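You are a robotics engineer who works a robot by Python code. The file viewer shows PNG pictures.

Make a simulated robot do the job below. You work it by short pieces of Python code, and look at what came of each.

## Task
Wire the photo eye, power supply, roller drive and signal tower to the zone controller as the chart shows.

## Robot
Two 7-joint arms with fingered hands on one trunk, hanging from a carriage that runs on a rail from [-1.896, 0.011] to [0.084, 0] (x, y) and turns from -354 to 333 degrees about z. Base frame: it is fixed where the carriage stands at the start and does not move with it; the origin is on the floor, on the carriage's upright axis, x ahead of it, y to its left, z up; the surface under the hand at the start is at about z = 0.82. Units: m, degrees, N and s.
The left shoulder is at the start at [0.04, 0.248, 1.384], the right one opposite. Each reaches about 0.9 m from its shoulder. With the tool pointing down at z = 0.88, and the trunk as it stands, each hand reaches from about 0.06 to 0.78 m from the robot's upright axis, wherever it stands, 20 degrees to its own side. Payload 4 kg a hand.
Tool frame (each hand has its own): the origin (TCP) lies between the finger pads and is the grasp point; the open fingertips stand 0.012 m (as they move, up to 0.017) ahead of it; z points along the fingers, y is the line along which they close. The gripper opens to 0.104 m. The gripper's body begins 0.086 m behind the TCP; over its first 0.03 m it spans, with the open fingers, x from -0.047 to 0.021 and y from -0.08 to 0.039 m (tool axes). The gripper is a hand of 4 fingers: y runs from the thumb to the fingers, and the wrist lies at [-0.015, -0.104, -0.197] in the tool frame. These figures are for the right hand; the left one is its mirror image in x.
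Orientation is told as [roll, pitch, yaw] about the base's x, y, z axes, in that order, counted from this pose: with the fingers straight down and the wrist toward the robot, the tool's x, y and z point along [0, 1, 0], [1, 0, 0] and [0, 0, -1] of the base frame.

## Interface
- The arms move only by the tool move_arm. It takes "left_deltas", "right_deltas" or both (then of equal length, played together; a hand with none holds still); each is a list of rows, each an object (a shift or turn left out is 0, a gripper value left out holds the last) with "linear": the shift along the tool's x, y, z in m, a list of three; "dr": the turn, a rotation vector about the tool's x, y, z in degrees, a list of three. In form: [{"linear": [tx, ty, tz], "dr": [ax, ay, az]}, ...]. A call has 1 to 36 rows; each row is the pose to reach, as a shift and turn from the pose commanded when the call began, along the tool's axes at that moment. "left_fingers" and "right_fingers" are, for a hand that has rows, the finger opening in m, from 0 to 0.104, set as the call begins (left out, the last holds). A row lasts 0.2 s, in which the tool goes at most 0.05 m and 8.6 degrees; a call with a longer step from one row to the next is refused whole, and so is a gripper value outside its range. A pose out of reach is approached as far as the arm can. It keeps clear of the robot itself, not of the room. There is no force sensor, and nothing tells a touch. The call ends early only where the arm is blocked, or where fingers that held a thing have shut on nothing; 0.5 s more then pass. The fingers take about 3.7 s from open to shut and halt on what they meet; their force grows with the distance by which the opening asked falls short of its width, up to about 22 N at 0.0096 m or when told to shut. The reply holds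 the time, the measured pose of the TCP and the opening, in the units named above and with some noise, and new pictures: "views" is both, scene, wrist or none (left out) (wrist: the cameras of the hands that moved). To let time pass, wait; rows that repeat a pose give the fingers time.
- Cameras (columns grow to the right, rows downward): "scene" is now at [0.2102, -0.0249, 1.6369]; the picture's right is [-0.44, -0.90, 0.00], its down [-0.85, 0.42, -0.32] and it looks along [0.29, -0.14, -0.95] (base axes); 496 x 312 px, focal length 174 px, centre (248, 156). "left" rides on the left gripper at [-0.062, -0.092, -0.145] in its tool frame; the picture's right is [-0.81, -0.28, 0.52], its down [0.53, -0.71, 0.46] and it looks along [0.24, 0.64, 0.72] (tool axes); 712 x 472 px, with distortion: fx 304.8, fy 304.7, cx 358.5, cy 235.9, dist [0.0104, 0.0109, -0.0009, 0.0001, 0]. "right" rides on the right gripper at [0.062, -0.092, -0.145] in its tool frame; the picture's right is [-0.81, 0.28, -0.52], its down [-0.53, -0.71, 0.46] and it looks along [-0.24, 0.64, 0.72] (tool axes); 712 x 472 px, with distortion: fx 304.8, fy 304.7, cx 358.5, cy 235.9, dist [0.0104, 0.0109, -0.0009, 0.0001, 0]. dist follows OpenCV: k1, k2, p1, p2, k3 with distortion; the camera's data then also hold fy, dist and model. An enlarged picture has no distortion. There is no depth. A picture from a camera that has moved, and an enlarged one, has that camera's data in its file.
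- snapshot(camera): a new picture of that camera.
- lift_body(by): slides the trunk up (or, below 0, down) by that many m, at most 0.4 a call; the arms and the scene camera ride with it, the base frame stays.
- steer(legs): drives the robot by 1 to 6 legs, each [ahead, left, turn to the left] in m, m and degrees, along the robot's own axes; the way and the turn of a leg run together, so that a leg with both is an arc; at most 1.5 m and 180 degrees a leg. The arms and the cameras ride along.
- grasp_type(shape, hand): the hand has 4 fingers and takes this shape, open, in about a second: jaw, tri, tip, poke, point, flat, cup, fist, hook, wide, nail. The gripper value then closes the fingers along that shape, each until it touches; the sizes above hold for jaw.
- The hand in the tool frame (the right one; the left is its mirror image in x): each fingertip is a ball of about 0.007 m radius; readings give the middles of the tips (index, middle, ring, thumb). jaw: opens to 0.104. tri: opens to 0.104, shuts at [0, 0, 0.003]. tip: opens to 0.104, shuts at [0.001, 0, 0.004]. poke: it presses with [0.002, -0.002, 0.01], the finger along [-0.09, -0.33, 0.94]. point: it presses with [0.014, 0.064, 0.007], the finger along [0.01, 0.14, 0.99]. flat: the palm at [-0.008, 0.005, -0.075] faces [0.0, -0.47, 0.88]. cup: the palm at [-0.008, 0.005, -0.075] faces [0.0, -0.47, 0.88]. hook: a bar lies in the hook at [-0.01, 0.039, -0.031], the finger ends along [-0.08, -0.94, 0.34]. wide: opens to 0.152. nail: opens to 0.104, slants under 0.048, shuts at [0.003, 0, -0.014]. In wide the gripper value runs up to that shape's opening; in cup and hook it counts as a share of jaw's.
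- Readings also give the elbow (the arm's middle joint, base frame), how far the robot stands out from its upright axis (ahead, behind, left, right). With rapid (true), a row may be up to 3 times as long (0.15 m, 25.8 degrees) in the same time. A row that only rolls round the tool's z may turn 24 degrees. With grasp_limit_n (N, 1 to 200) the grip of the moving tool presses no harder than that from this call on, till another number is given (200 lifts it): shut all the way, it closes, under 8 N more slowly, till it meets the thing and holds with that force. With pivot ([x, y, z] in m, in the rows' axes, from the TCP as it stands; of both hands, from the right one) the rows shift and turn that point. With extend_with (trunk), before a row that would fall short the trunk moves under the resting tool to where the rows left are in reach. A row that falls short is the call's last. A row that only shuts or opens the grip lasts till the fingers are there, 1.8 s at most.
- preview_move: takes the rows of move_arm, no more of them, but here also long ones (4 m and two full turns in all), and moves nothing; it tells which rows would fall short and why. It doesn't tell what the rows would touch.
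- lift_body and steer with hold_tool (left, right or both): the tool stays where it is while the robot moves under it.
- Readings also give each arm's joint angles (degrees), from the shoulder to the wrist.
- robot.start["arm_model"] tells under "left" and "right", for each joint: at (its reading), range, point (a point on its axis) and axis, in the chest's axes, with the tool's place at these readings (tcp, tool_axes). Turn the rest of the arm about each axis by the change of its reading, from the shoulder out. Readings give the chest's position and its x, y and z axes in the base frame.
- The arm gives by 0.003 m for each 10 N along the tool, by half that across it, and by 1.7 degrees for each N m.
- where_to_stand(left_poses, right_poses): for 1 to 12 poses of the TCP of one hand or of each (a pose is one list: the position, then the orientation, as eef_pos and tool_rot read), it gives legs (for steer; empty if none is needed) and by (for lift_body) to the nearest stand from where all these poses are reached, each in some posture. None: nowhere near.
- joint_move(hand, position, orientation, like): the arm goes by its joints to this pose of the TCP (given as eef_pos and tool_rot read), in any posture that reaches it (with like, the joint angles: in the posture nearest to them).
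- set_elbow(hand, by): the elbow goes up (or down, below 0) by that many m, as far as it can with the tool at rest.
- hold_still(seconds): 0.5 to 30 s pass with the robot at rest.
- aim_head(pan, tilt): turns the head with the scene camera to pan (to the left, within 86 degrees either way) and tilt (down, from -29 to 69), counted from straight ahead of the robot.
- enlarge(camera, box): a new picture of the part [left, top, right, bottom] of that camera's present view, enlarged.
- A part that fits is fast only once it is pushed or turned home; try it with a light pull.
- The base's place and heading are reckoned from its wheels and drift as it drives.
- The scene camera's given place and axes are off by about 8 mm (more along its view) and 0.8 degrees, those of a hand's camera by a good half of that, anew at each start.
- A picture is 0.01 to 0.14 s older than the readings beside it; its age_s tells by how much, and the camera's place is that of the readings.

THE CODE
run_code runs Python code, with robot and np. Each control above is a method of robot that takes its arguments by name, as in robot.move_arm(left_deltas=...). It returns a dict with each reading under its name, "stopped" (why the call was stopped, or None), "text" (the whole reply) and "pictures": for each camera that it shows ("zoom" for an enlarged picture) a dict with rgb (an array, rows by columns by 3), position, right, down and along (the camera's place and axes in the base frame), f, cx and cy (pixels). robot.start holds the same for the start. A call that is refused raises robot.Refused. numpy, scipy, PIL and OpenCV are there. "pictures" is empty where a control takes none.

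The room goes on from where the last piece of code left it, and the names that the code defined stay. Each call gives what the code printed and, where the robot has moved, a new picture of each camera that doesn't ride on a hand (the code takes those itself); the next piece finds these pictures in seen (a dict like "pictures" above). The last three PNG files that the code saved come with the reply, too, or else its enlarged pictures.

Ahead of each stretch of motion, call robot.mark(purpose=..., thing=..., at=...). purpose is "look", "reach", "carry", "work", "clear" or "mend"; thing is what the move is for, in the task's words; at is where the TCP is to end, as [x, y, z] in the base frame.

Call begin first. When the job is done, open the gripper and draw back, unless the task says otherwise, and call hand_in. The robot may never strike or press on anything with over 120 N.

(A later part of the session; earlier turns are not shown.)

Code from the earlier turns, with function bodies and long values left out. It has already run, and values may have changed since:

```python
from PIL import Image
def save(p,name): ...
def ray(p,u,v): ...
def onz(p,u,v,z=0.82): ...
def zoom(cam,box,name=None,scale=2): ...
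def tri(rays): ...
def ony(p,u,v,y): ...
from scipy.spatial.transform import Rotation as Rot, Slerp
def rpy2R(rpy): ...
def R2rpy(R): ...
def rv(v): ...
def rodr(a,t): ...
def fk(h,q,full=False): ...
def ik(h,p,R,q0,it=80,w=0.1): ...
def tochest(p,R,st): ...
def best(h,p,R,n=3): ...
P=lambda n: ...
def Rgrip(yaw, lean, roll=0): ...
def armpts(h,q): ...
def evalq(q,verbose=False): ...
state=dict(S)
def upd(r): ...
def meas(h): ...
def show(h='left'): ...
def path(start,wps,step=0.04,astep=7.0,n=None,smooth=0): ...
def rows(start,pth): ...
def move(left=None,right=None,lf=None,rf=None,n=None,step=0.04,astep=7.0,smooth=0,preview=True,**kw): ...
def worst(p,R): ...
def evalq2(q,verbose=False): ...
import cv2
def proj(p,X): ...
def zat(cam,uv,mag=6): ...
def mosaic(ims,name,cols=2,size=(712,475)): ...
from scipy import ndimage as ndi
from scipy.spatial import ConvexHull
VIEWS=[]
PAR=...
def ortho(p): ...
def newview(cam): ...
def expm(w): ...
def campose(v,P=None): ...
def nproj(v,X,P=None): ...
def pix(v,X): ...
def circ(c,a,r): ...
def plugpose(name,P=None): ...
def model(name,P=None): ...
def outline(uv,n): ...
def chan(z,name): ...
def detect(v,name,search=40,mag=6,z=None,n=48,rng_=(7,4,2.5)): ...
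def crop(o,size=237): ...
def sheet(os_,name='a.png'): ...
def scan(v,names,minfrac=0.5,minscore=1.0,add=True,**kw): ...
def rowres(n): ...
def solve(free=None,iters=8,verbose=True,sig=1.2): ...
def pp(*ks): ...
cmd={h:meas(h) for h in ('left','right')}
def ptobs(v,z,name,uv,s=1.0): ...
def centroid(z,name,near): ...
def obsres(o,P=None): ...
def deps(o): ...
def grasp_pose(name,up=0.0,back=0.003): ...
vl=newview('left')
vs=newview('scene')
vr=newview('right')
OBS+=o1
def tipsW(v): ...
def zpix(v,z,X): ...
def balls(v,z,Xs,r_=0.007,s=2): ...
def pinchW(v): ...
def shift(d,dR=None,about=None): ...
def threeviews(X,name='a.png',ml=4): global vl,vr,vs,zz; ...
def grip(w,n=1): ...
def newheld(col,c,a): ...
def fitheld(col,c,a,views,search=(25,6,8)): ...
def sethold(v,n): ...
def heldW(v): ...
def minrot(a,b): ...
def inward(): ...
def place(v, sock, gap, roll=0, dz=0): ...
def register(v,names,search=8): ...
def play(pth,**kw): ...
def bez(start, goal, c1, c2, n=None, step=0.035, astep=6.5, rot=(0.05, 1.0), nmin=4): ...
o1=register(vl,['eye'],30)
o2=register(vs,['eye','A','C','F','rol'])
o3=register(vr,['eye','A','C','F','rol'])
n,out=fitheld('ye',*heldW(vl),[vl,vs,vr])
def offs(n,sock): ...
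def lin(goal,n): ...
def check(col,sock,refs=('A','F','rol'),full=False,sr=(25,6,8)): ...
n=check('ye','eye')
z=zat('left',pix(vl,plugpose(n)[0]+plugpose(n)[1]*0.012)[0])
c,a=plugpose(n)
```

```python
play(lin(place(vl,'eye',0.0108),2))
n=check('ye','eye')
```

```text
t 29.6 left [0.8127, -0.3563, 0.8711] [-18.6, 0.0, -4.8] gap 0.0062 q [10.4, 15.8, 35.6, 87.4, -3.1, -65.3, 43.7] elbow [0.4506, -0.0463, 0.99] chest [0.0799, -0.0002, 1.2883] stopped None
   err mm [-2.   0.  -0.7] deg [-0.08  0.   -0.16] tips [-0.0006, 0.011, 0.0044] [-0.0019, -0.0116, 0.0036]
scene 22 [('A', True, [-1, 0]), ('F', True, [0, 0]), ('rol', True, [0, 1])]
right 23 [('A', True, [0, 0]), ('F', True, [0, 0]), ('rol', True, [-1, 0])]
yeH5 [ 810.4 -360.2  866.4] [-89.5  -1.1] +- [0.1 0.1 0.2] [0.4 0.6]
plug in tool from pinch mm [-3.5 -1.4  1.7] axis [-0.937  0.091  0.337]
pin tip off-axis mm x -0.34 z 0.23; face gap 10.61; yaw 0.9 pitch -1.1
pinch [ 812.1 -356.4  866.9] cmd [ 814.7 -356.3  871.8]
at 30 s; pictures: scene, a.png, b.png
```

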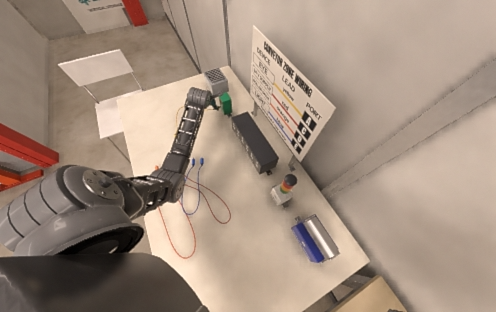

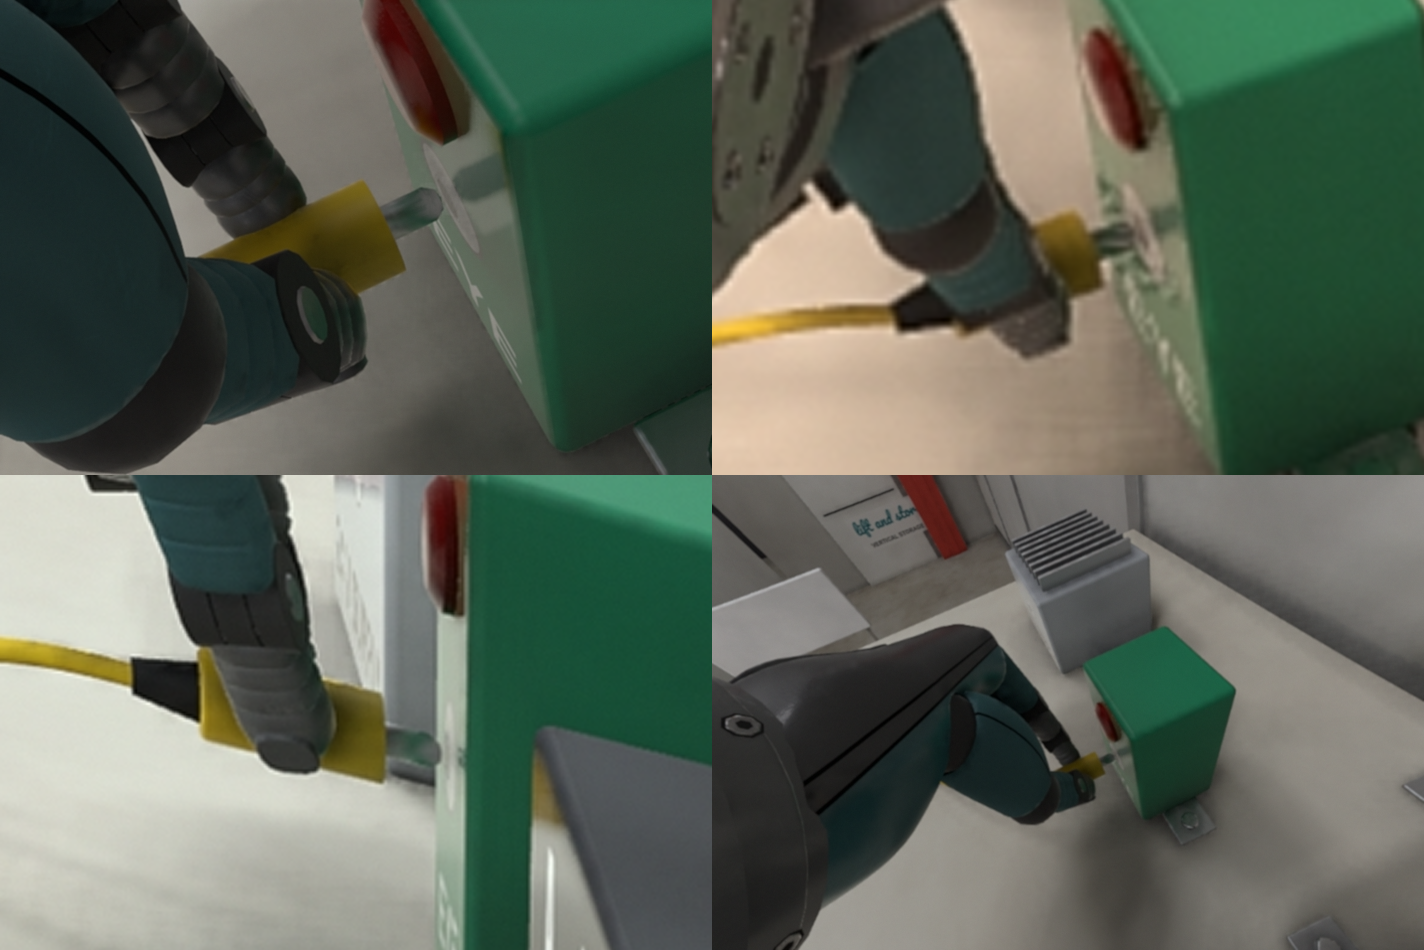

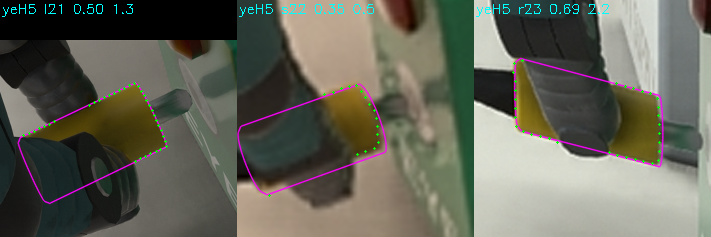

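```python
robot.mark(purpose='work',thing='yellow lead into the photo eye',at=place(vl,'eye',0)[0].round(3).tolist())
play(lin(shift(inward()*0.0115+[0.0003,0,-0.0003]),4))
n=check('ye','eye',sr=(60,10,14))
```

```text
t 30.8 left [0.8152, -0.3636, 0.8718] [-18.4, -0.2, -4.6] gap 0.0062 q [11.9, 16.1, 34.9, 85.7, -4.1, -65.1, 44.3] elbow [0.452, -0.0522, 0.9917] chest [0.0804, 0.0006, 1.2883] stopped None
   err mm [0.3 4.2 0.3] deg [ 0.1  -0.21  0.04] tips [-0.0006, 0.011, 0.0044] [0.0023, -0.0111, 0.0031]
scene 25 [('A', True, [-1, 0]), ('F', True, [0, 0]), ('rol', True, [-1, 0])]
right 26 [('A', True, [5, 0]), ('F', True, [4, -1]), ('rol', True, [2, -4])]
yeH6 [ 815.5 -363.4  865.2] [-96.2  -0.5] +- [0.1 0.1 0.2] [0.4 0.6]
plug in tool from pinch mm [-0.6 -0.4  2.8] axis [-0.945 -0.029  0.324]
pin tip off-axis mm x 2.02 z -0.71; face gap 7.55; yaw -5.7 pitch -0.5
pinch [ 816.  -361.9  867.7] cmd [ 814.9 -367.8  871.5]
at 31 s; pictures: scene, a.png, b.png
```

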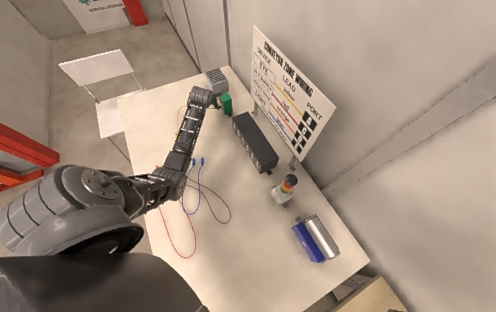

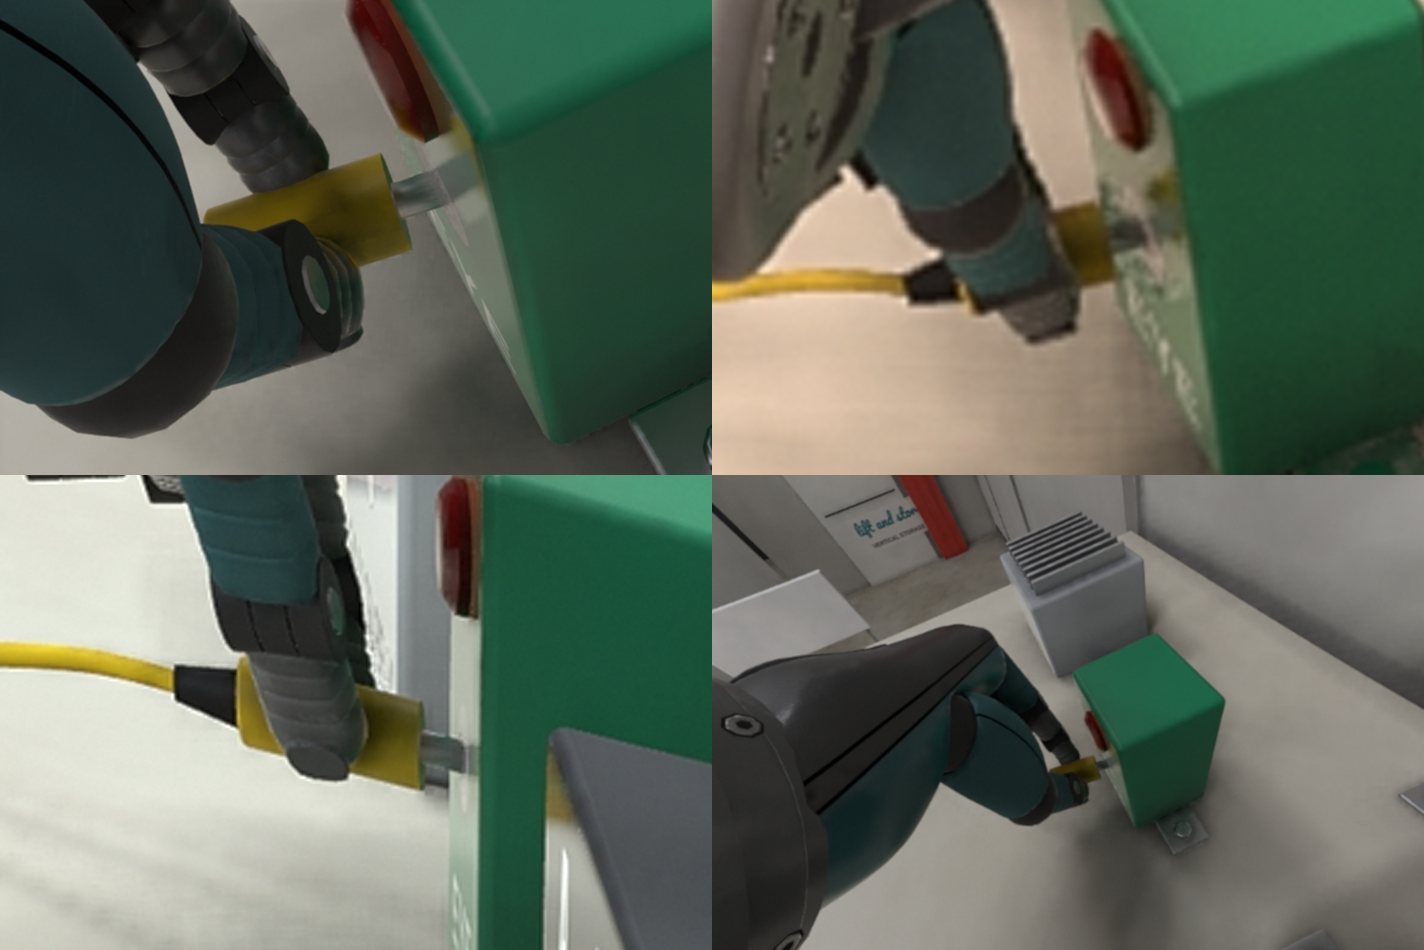

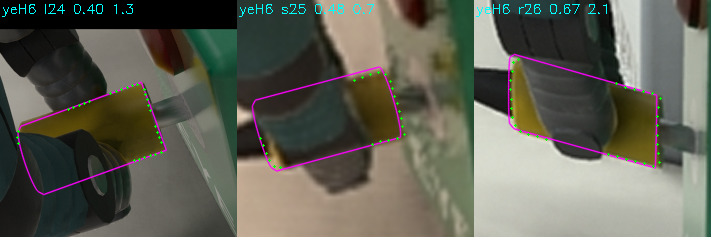

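```python
n=check('ye','eye')
print(state['chest axes'],state['robot x, y, heading'],state['right_eef_pos'])
for v in VIEWS[-9:]: print(v['cam'],v['id'],(v['pos']*1000).round(1),np.degrees(Rot.from_matrix(v['R']@VIEWS[21+v['id']%3]['R'].T).as_rotvec()).round(2),(PAR['v%d'%v['id']]*1000).round(1))
def overlay(v,names,X,mag=6,s=2):
    z=zat(v['cam'],pix(v,X)[0],mag);im=cv2.resize(np.asarray(z['rgb']).astype('uint8'),None,fx=s,fy=s,interpolation=cv2.INTER_CUBIC)
    if v['cam']=='left': im=np.clip(im*1.6,0,255).astype('uint8')
    for nm in names:
        uv=(zpix(v,z,model(nm))+0.5)*s-0.5;h=uv[ConvexHull(uv).vertices];cv2.polylines(im,[np.rint(h*16).astype(np.int32)],True,(255,0,255),1,cv2.LINE_AA,4)
    return im
Image.fromarray(overlay(vl,['eye',n],PAR['eye'])).save('c.png')
```

```text
scene 28 [('A', True, [-1, 0]), ('F', True, [0, 0]), ('rol', True, [-1, 0])]
right 29 [('A', True, [5, 0]), ('F', True, [4, -1]), ('rol', True, [2, -4])]
yeH7 [ 816.  -363.8  865.1] [-98.5  -0.4] +- [0.1 0.1 0.2] [0.6 0.9]
plug in tool from pinch mm [-0.9  0.1  3.1] axis [-0.944 -0.07   0.322]
pin tip off-axis mm x 1.51 z -0.83; face gap 7.20; yaw -8.1 pitch -0.4
pinch [ 816.  -361.9  867.7] cmd [ 814.9 -367.8  871.5]
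[[0.2124, -0.9772, -0.0009], [0.9772, 0.2124, 0.0006], [-0.0004, -0.0011, 1.0]] [0.0758, 0.0018, -77.8] [-0.1469, -0.3862, 1.0385]
left 21 [ 720.1 -362.  1026.7] [0. 0. 0.] [0. 0. 0. 0. 0. 0.]
scene 22 [ 175.9 -189.5 1551.8] [0. 0. 0.] [ 0.   0.  -0.1 -0.   0.  -0.1]
right 23 [-227.3 -284.3 1166.2] [0. 0. 0.] [-0.1  0.1  0.1  0.   0.  -0.1]
left 24 [ 724.1 -368.4 1027.5] [0.18 0.02 0.27] [0. 0. 0. 0. 0. 0.]
scene 25 [ 176.2 -188.7 1551.6] [ 0.07 -0.01  0.03] [-0.   0.  -0.1  0.   0.  -0.1]
right 26 [-226.  -283.2 1166.4] [ 0.01  0.02 -0.08] [-0.   0.8 -0.3  0.5 -1.5 -0.8]
left 27 [ 724.1 -368.4 1027.5] [0.18 0.02 0.27] [0. 0. 0. 0. 0. 0.]
scene 28 [ 176.2 -188.7 1551.6] [ 0.07 -0.01  0.03] [ 0.   0.  -0.1  0.   0.  -0.1]
right 29 [-226.  -283.2 1166.4] [ 0.01  0.02 -0.08] [-0.   0.8 -0.3  0.5 -1.5 -0.9]
at 31 s; pictures: a.png, b.png, c.png
```

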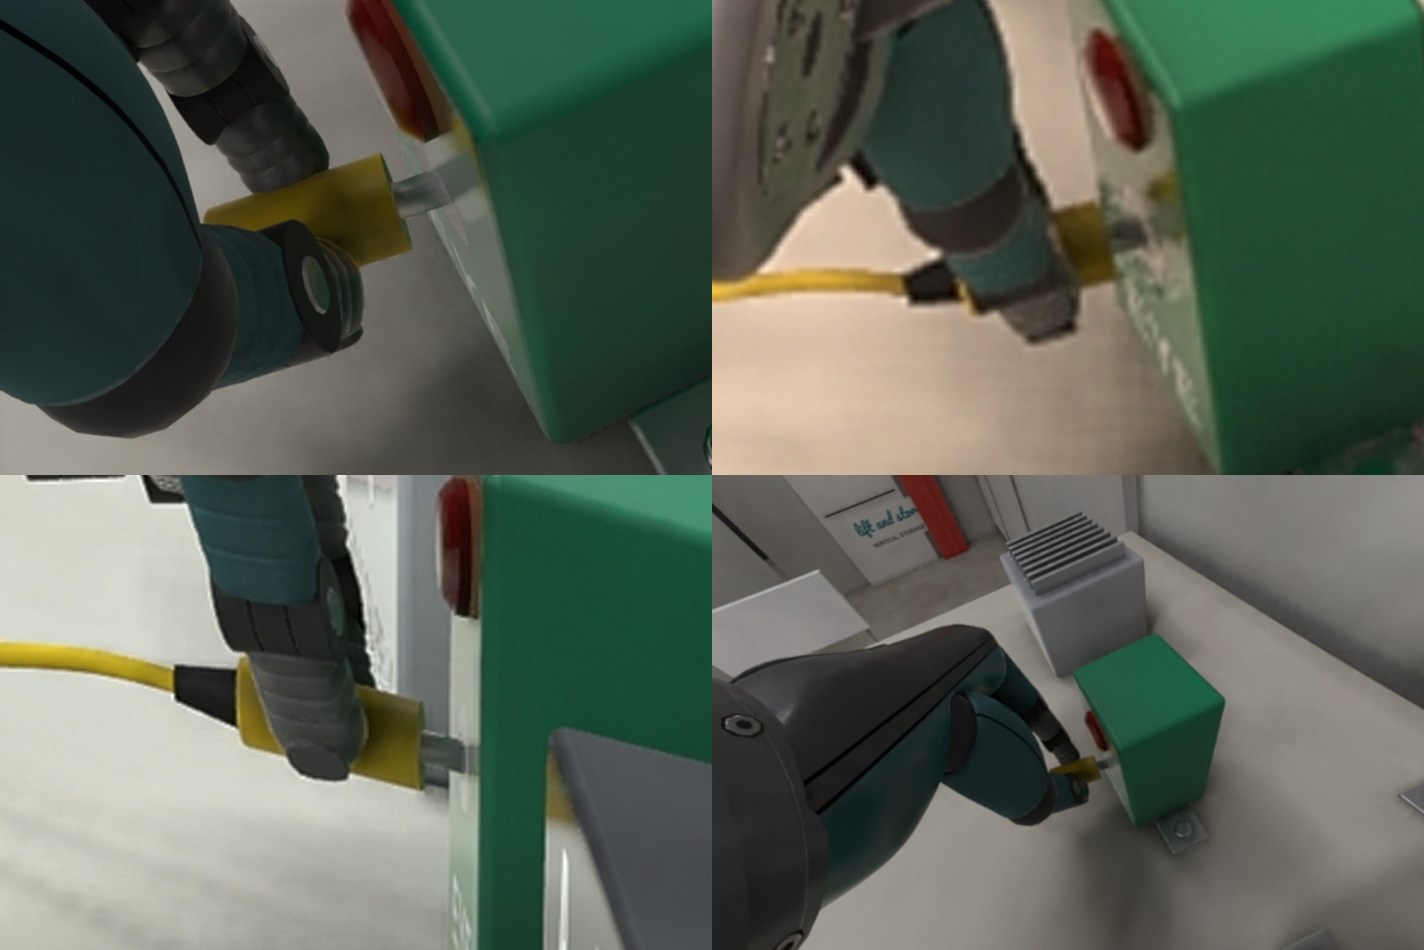

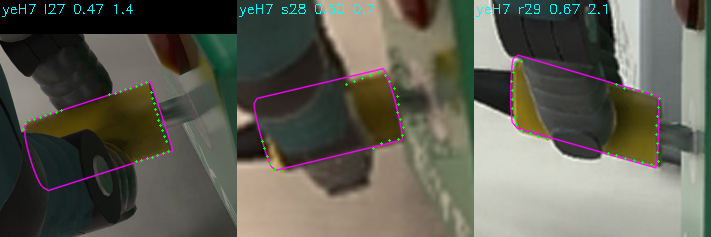

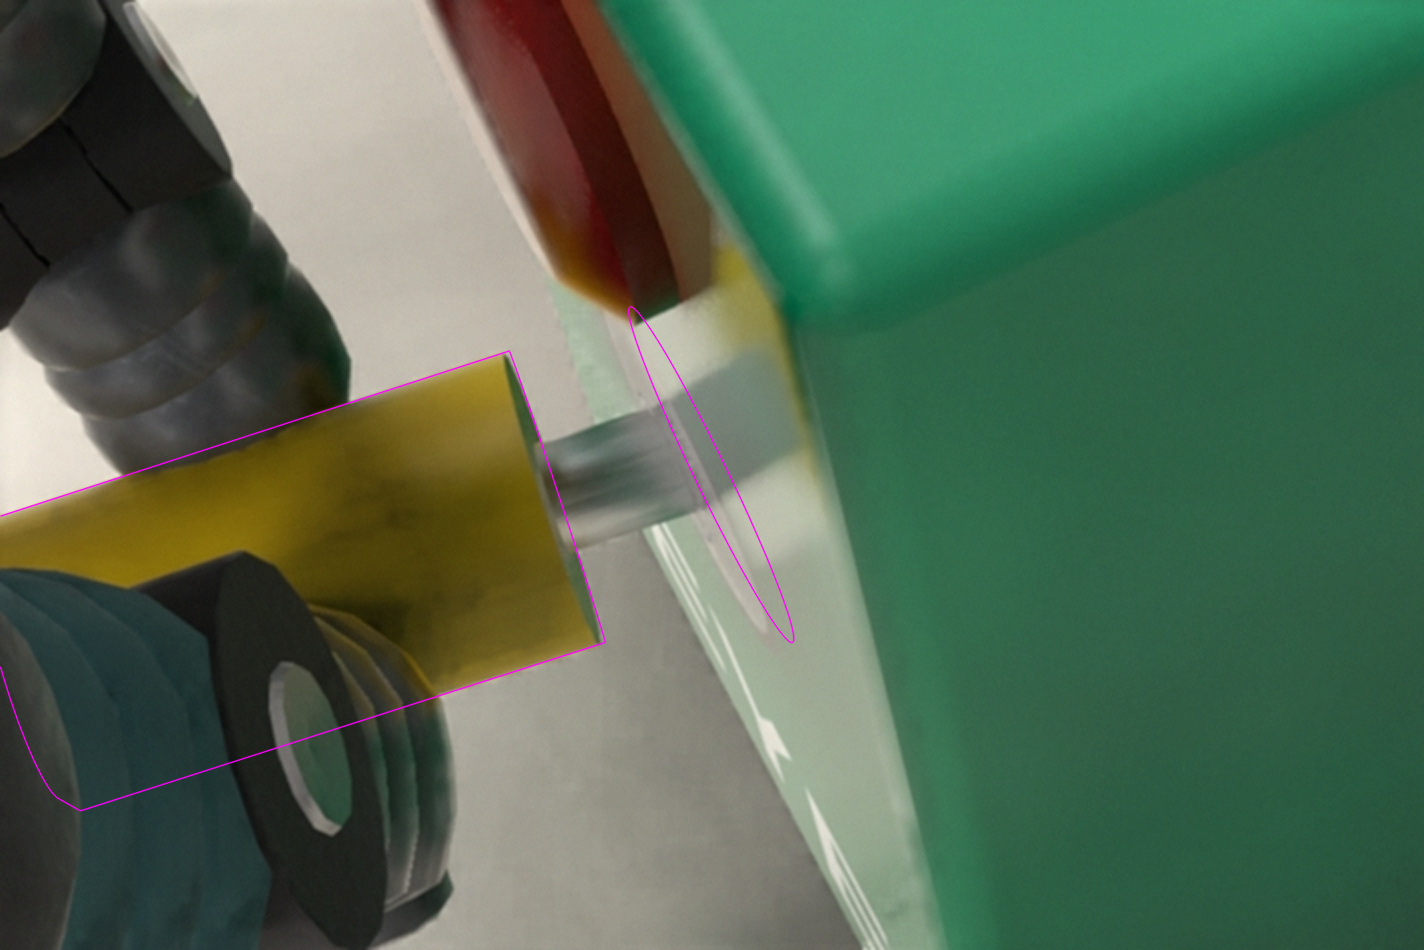

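```python
OBS[:]=[o for o in OBS if 'H' not in o['name'] or o['name']=='yeH2']
play(lin(shift(inward()*0.0005+[-0.0035,0,-0.0003]),3))
n=check('ye','eye',sr=(40,10,14))
Image.fromarray(overlay(vl,['eye',n],PAR['eye'])).save('c.png')
```

```text
t 31.7 left [0.813, -0.3631, 0.8721] [-18.3, -0.3, -4.5] gap 0.0062 q [11.8, 15.8, 34.8, 86.2, -4.6, -65.3, 44.5] elbow [0.4553, -0.0488, 0.9938] chest [0.0806, 0.0007, 1.2883] stopped None
   err mm [1.6 5.2 0.9] deg [ 0.19 -0.32  0.14] tips [-0.0007, 0.0114, 0.0039] [0.0007, -0.0105, 0.0031]
scene 31 [('A', True, [0, 1]), ('F', True, [0, 1]), ('rol', True, [-1, 0])]
right 32 [('A', True, [5, 0]), ('F', True, [4, -1]), ('rol', True, [3, -3])]
yeH8 [ 813.9 -364.6  865.9] [-97.8   0.6] +- [0.1 0.1 0.2] [0.4 0.6]
plug in tool from pinch mm [-0.5  1.   2.6] axis [-0.951 -0.06   0.303]
pin tip off-axis mm x -0.23 z 0.38; face gap 6.35; yaw -7.4 pitch 0.6
pinch [ 813.1 -363.3  868.2] cmd [ 811.4 -368.3  871.2]
at 32 s; pictures: scene, a.png, b.png, c.png
```

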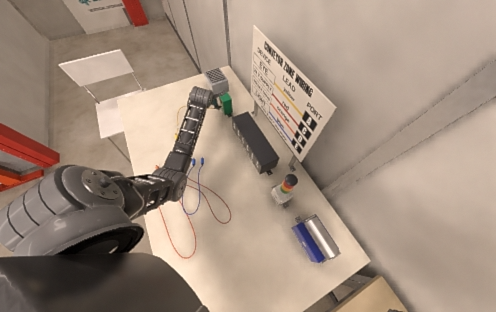

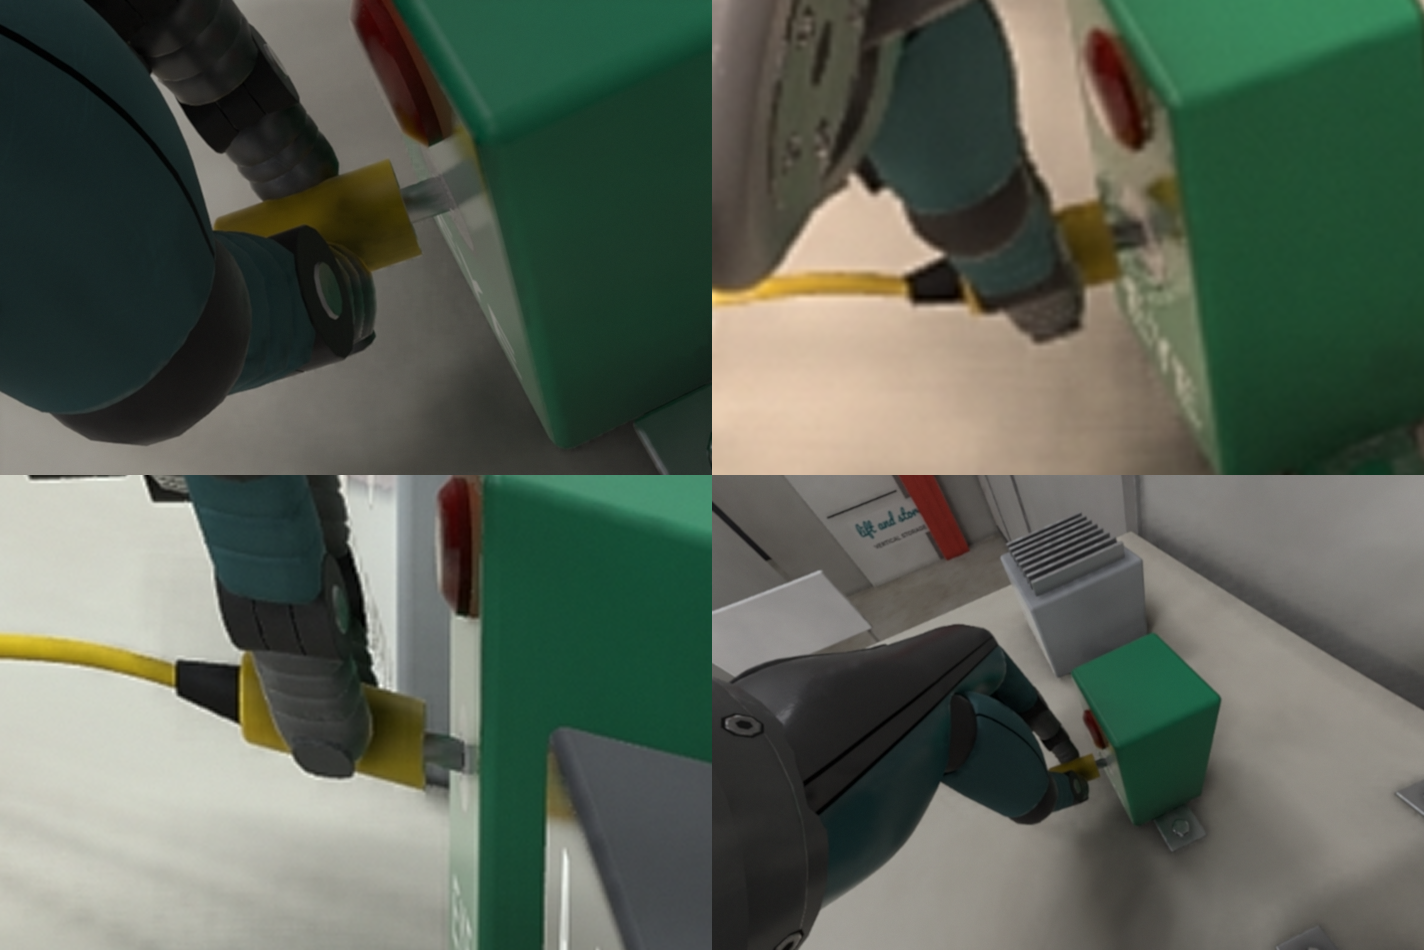

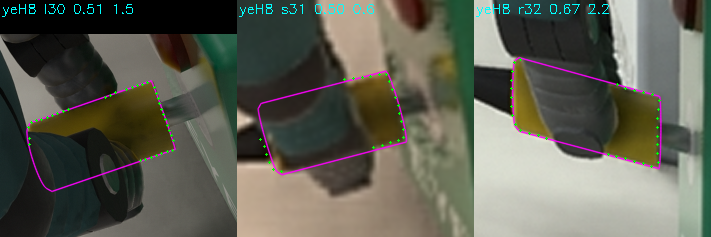

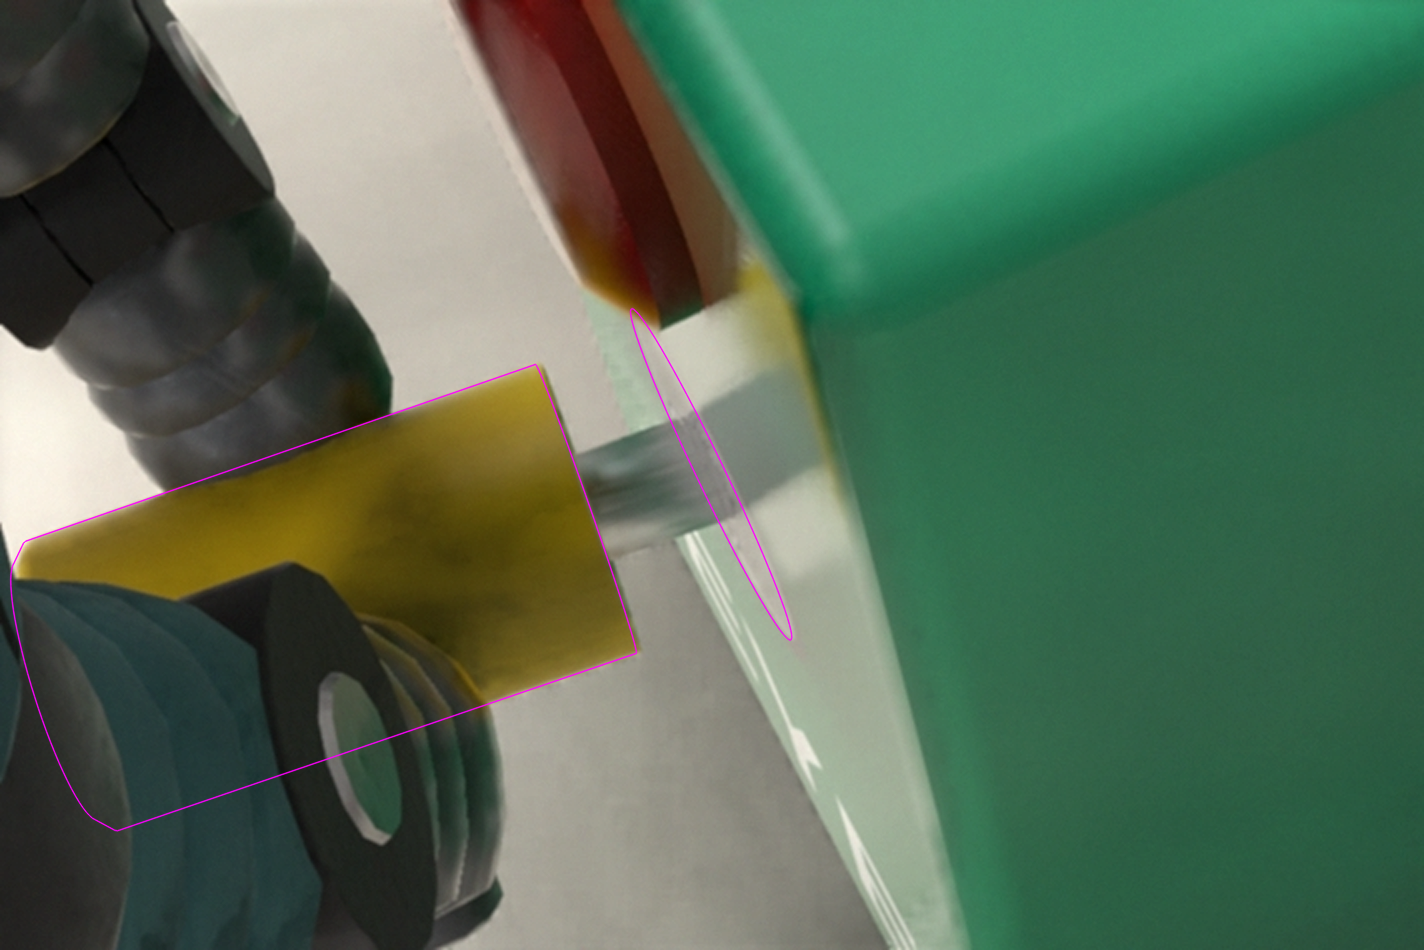

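```python
play(lin(shift([0,0,0],rv([0,0,7])),3))
n=check('ye','eye',sr=(40,10,14))
Image.fromarray(overlay(vl,['eye',n],PAR['eye'])).save('c.png')
```

```text
t 32.8 left [0.8118, -0.363, 0.8717] [-18.5, -0.2, 2.4] gap 0.0062 q [13.4, 13.5, 34.6, 86.4, -11.8, -66.9, 51.5] elbow [0.4433, -0.0638, 0.9937] chest [0.0801, 0.0006, 1.2883] stopped None
   err mm [0.6 5.3 0.5] deg [ 0.03 -0.2   0.04] tips [-0.0007, 0.0114, 0.0039] [0.0007, -0.0105, 0.0031]
scene 34 [('A', True, [0, 1]), ('F', True, [0, 1]), ('rol', True, [0, 1])]
right 35 [('A', True, [5, 0]), ('F', True, [4, -1]), ('rol', True, [3, -3])]
yeH9 [ 810.7 -365.6  866.1] [-92.9   1.8] +- [0.1 0.1 0.2] [0.3 0.5]
plug in tool from pinch mm [-0.4  0.8  2.4] axis [-0.954 -0.09   0.285]
pin tip off-axis mm x -1.38 z 1.17; face gap 5.18; yaw -2.5 pitch 1.8
pinch [ 809.9 -364.6  868.3] cmd [ 811.2 -368.3  871.2]
at 33 s; pictures: scene, a.png, b.png, c.png
```

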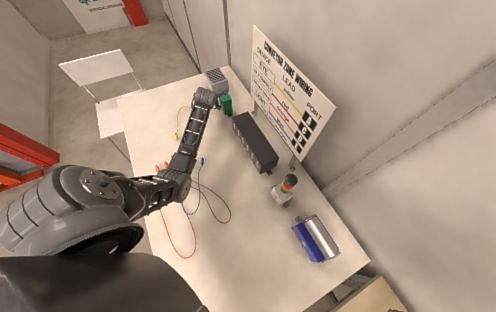

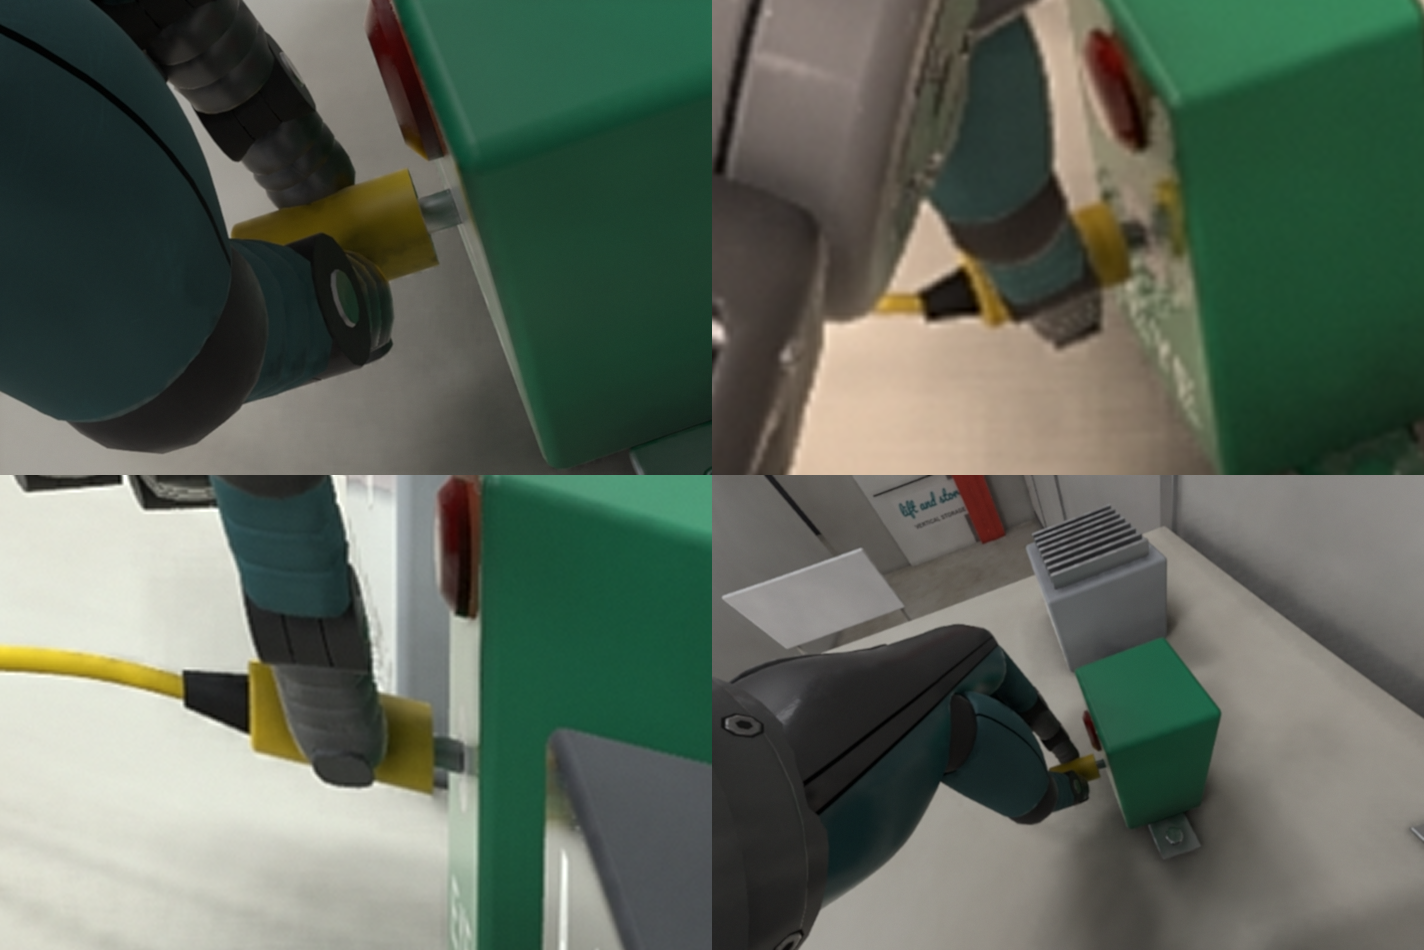

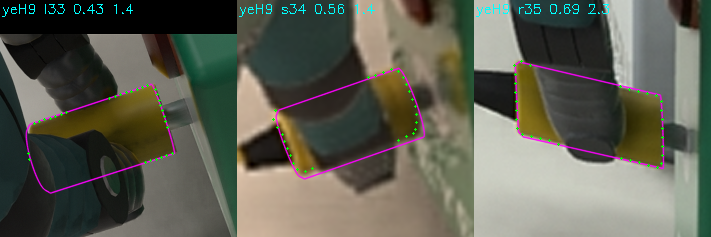

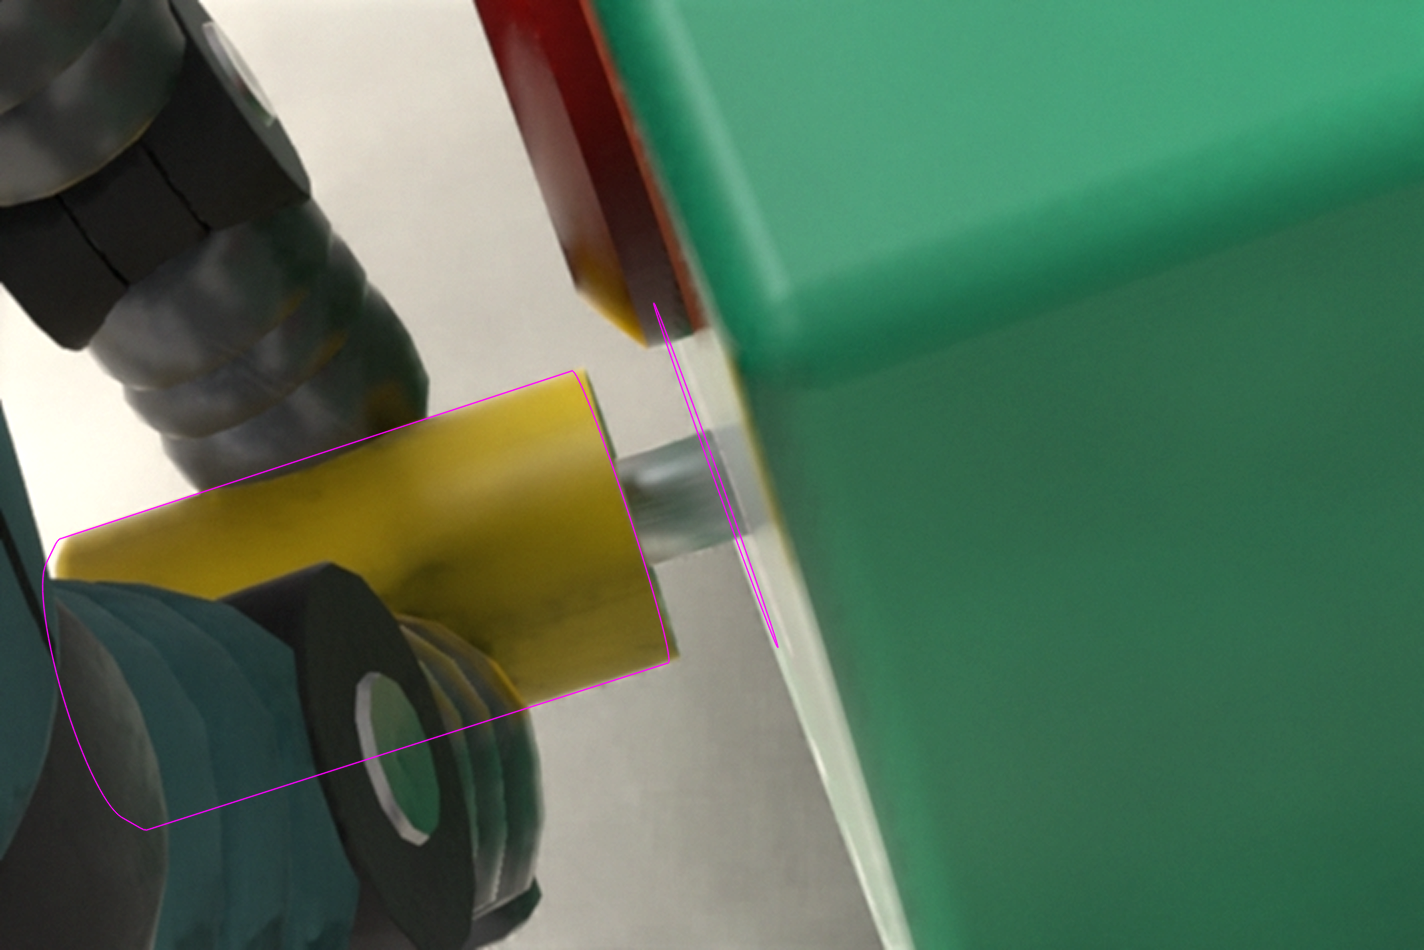

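```python
play(lin(shift(inward()*0.006+[-0.0007,0,-0.0003],rv([0,0,1])),3))
n=check('ye','eye',sr=(40,10,14))
```

```text
t 33.8 left [0.8114, -0.366, 0.8705] [-18.1, 0.0, 3.5] gap 0.0062 q [14.4, 13.2, 34.3, 85.6, -13.5, -67.3, 52.9] elbow [0.4433, -0.0674, 0.9929] chest [0.0804, 0.0011, 1.2881] stopped None
   err mm [ 1.   8.2 -0.4] deg [0.42 0.02 0.14] tips [-0.0007, 0.0114, 0.0039] [0.0027, -0.0099, 0.0019]
scene 37 [('A', True, [-1, 0]), ('F', True, [0, 0]), ('rol', True, [0, 1])]
right 38 [('A', True, [-3, -4]), ('F', True, [-4, -5]), ('rol', True, [-4, -5])]
yeH10 [ 811.6 -366.4  865.3] [-92.3   1.7] +- [0.1 0.1 0.2] [0.5 0.7]
plug in tool from pinch mm [0.4 1.2 2.8] axis [-0.954 -0.103  0.28 ]
pin tip off-axis mm x -0.22 z 0.27; face gap 4.37; yaw -1.9 pitch 1.7
pinch [ 810.3 -366.   868.1] cmd [ 810.4 -374.2  870.9]
at 34 s; pictures: scene, a.png, b.png
```

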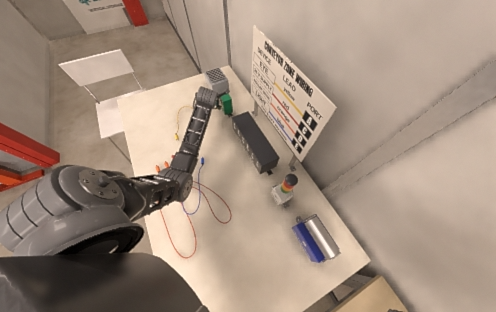

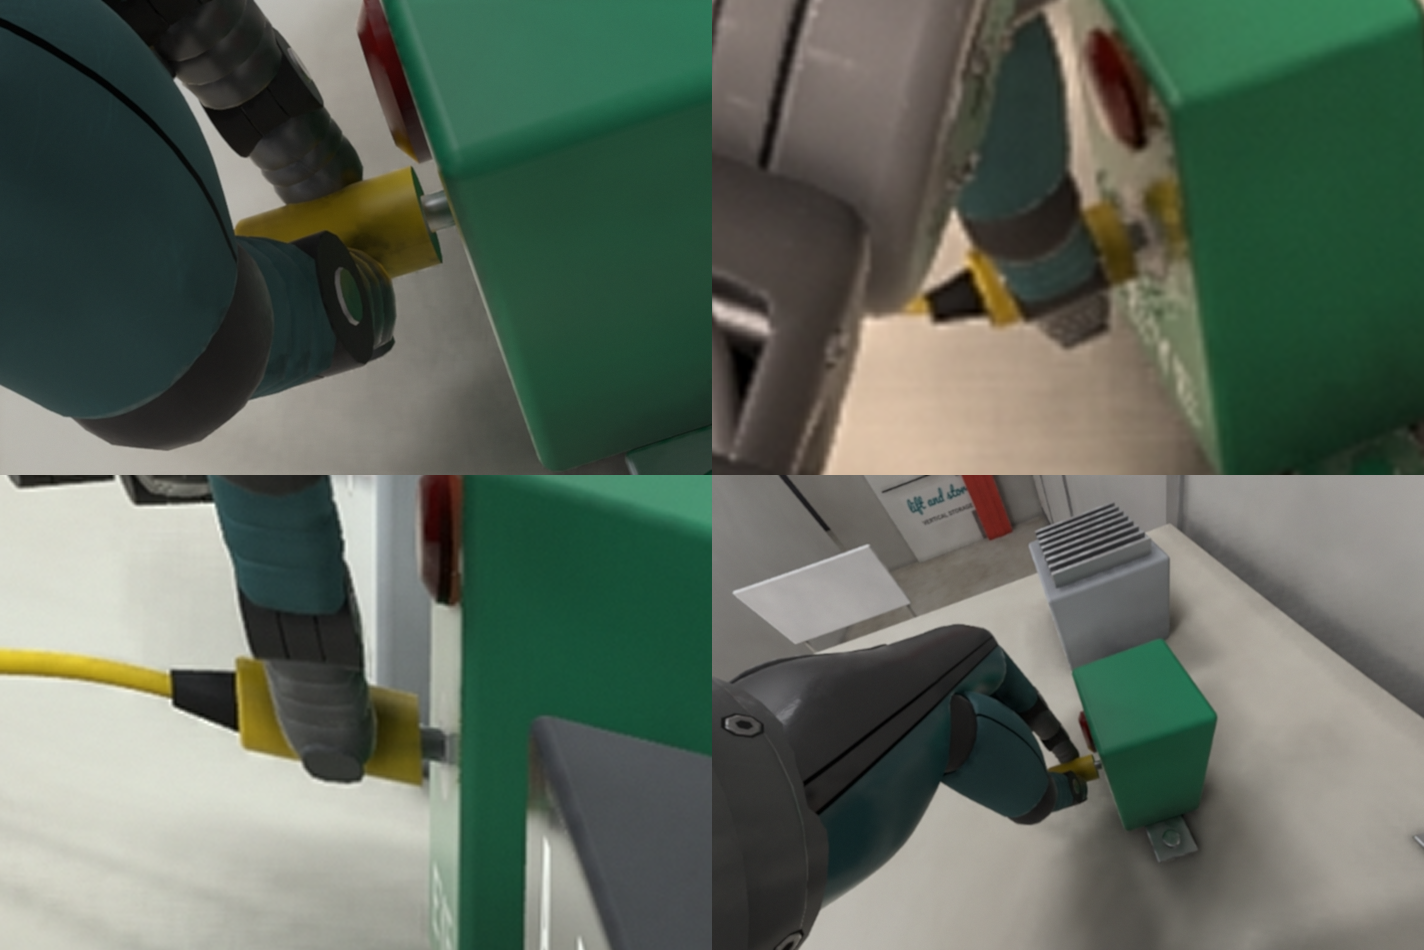

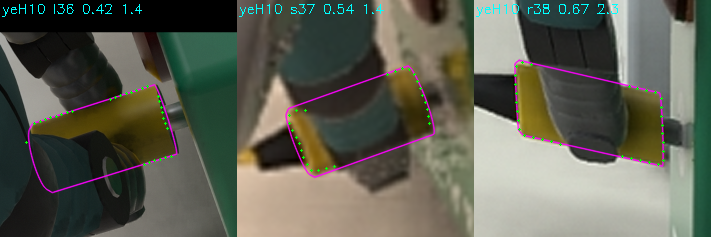

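```python
play(lin(shift(inward()*0.005+[0.0003,0,-0.0008]),3))
n=check('ye','eye',sr=(40,10,14))
```

```text
t 34.7 left [0.8107, -0.3701, 0.8697] [-18.0, -0.2, 3.5] gap 0.0063 q [15.0, 13.3, 34.0, 84.9, -13.9, -67.3, 53.1] elbow [0.4437, -0.0699, 0.9966] chest [0.08, 0.0015, 1.2882] stopped None
   err mm [-0.   9.1 -0.4] deg [ 0.53 -0.17  0.14] tips [-0.0007, 0.0114, 0.0039] [0.0003, -0.0099, 0.0025]
scene 40 [('A', True, [-1, 0]), ('F', True, [-1, -1]), ('rol', True, [-1, 0])]
right 41 [('A', True, [-4, -5]), ('F', True, [-4, -5]), ('rol', True, [-5, -5])]
yeH11 [ 810.2 -369.9  866.2] [-88.8  -2.2] +- [0.1 0.1 0.2] [0.5 0.8]
plug in tool from pinch mm [0.3 0.3 1.3] axis [-0.938 -0.044  0.345]
pin tip off-axis mm x -0.20 z -0.47; face gap 0.87; yaw 1.6 pitch -2.2
pinch [ 809.9 -369.8  867.5] cmd [ 810.7 -379.2  870.1]
at 35 s; pictures: scene, a.png, b.png
```

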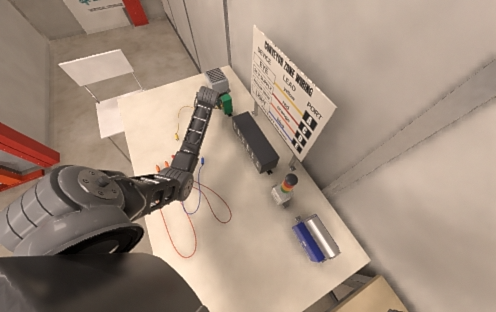

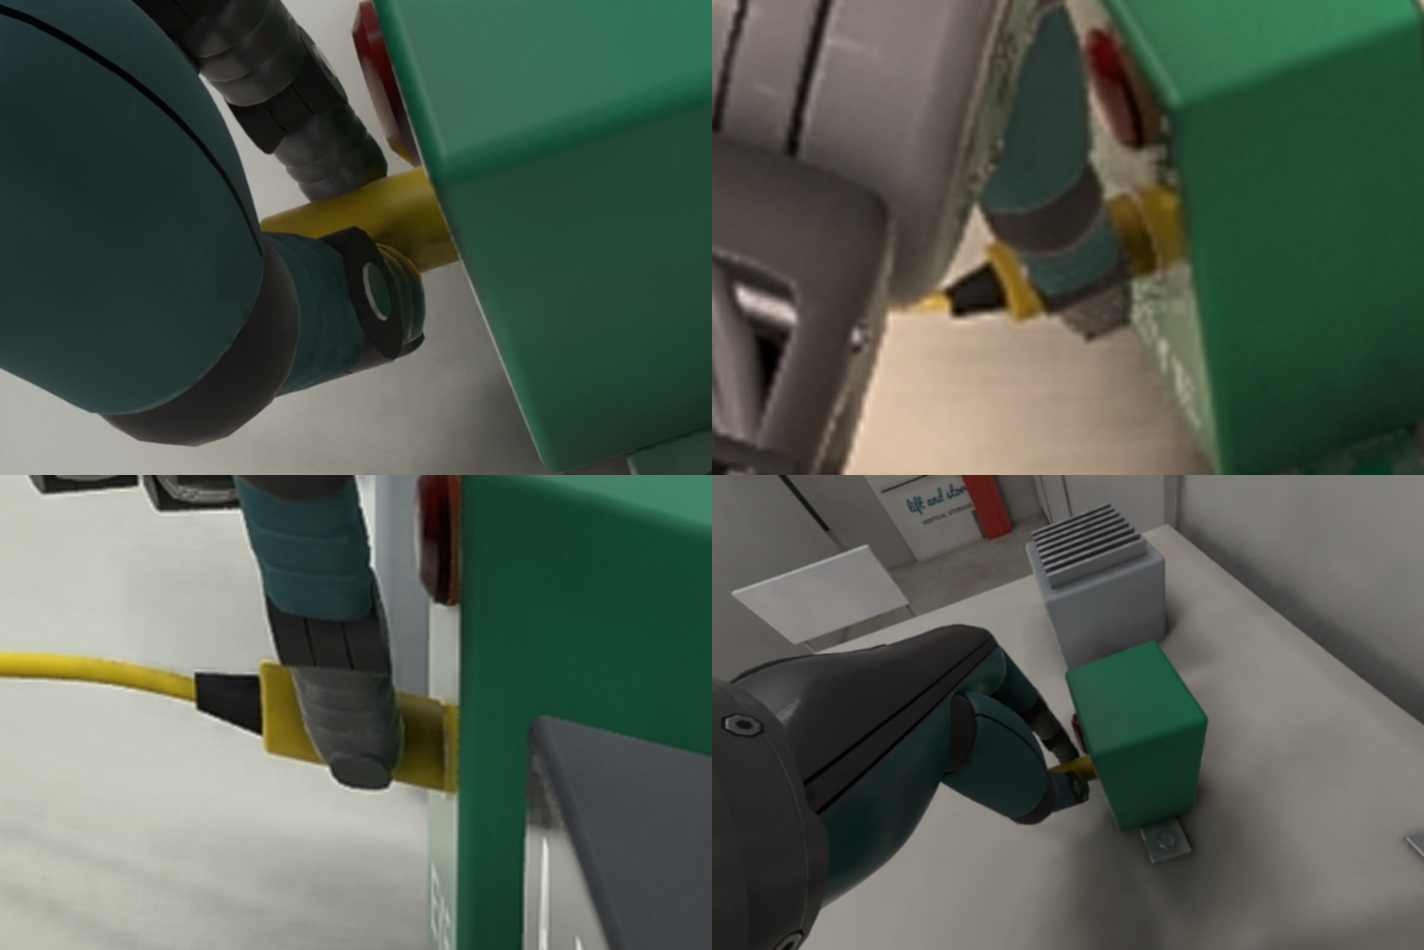

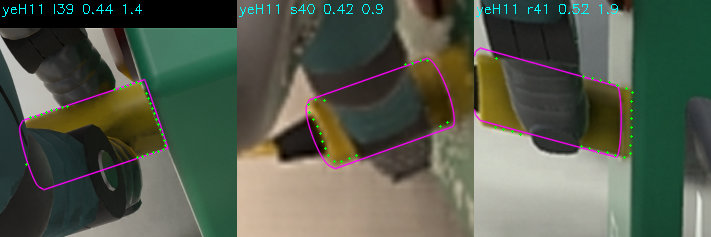

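```python
def depth(col,sock,guess=0.0005,refs=('A','F','rol'),name=None):
    # gap between plug face and ring, from the plug's rear edge in the right camera
    v=newview('right');register(v,list(refs),8);nn=inward();c=PAR[sock]-nn*(0.014+guess)
    z=zat('right',pix(v,c)[0]);I=ndi.gaussian_filter(chan(z,col),0.7);gy,gx=np.gradient(I)
    gs=np.arange(-0.003,0.012,0.00005);sc=[]
    for g_ in gs:
        X=circ(PAR[sock]-nn*(0.028+g_),nn,0.0067);X=X[(X[:,0]>X[:,0].mean())&(abs(X[:,2]-X[:,2].mean())>0.003)]
        uv=zpix(v,z,X);d=zpix(v,z,X+nn*0.001)-uv;d/=np.linalg.norm(d,axis=1)[:,None]
        sc.append((ndi.map_coordinates(gx,uv.T[::-1],order=1)*d[:,0]+ndi.map_coordinates(gy,uv.T[::-1],order=1)*d[:,1]).mean())
    g_=gs[int(np.argmax(sc))];print('gap mm %.2f'%(g_*1000),'score %.1f'%max(sc))
    cc=zpix(v,z,c)[0];s=712/(0.075*z['f']/((c-campose(v)[0])@campose(v)[1][:,2]))
    im=cv2.warpAffine(np.asarray(z['rgb']).astype('uint8'),np.array([[s,0,356-s*cc[0]],[0,s,237-s*cc[1]]]),(712,475),flags=cv2.INTER_CUBIC)
    OBS[:]=[o for o in OBS if o['v']!=v['id']]
    return g_,im
OBS[:]=[o for o in OBS if o['v']<=14]
g0,i0=depth('ye','eye')
play(lin(shift(inward()*0.002),1))
g1,i1=depth('ye','eye');mosaic([i0,i1],'a.png')
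```

```text
right 42 [('A', True, [-4, -5]), ('F', True, [-4, -5]), ('rol', True, [-5, -5])]
gap mm 0.25 score 21.3
t 35.3 left [0.8117, -0.3734, 0.8711] [-18.0, -0.1, 3.6] gap 0.0062 q [15.4, 13.3, 33.8, 84.6, -14.2, -67.3, 53.3] elbow [0.446, -0.0754, 0.9964] chest [0.0803, 0.0011, 1.2881] stopped None
   err mm [1.  7.8 1. ] deg [ 0.52 -0.07  0.24] tips [-0.0007, 0.0114, 0.0039] [0.0055, -0.0099, 0.0011]
right 43 [('A', True, [-3, -4]), ('F', True, [-4, -5]), ('rol', True, [-5, -5])]
gap mm 0.30 score 19.7
at 35 s; pictures: scene, a.png
```

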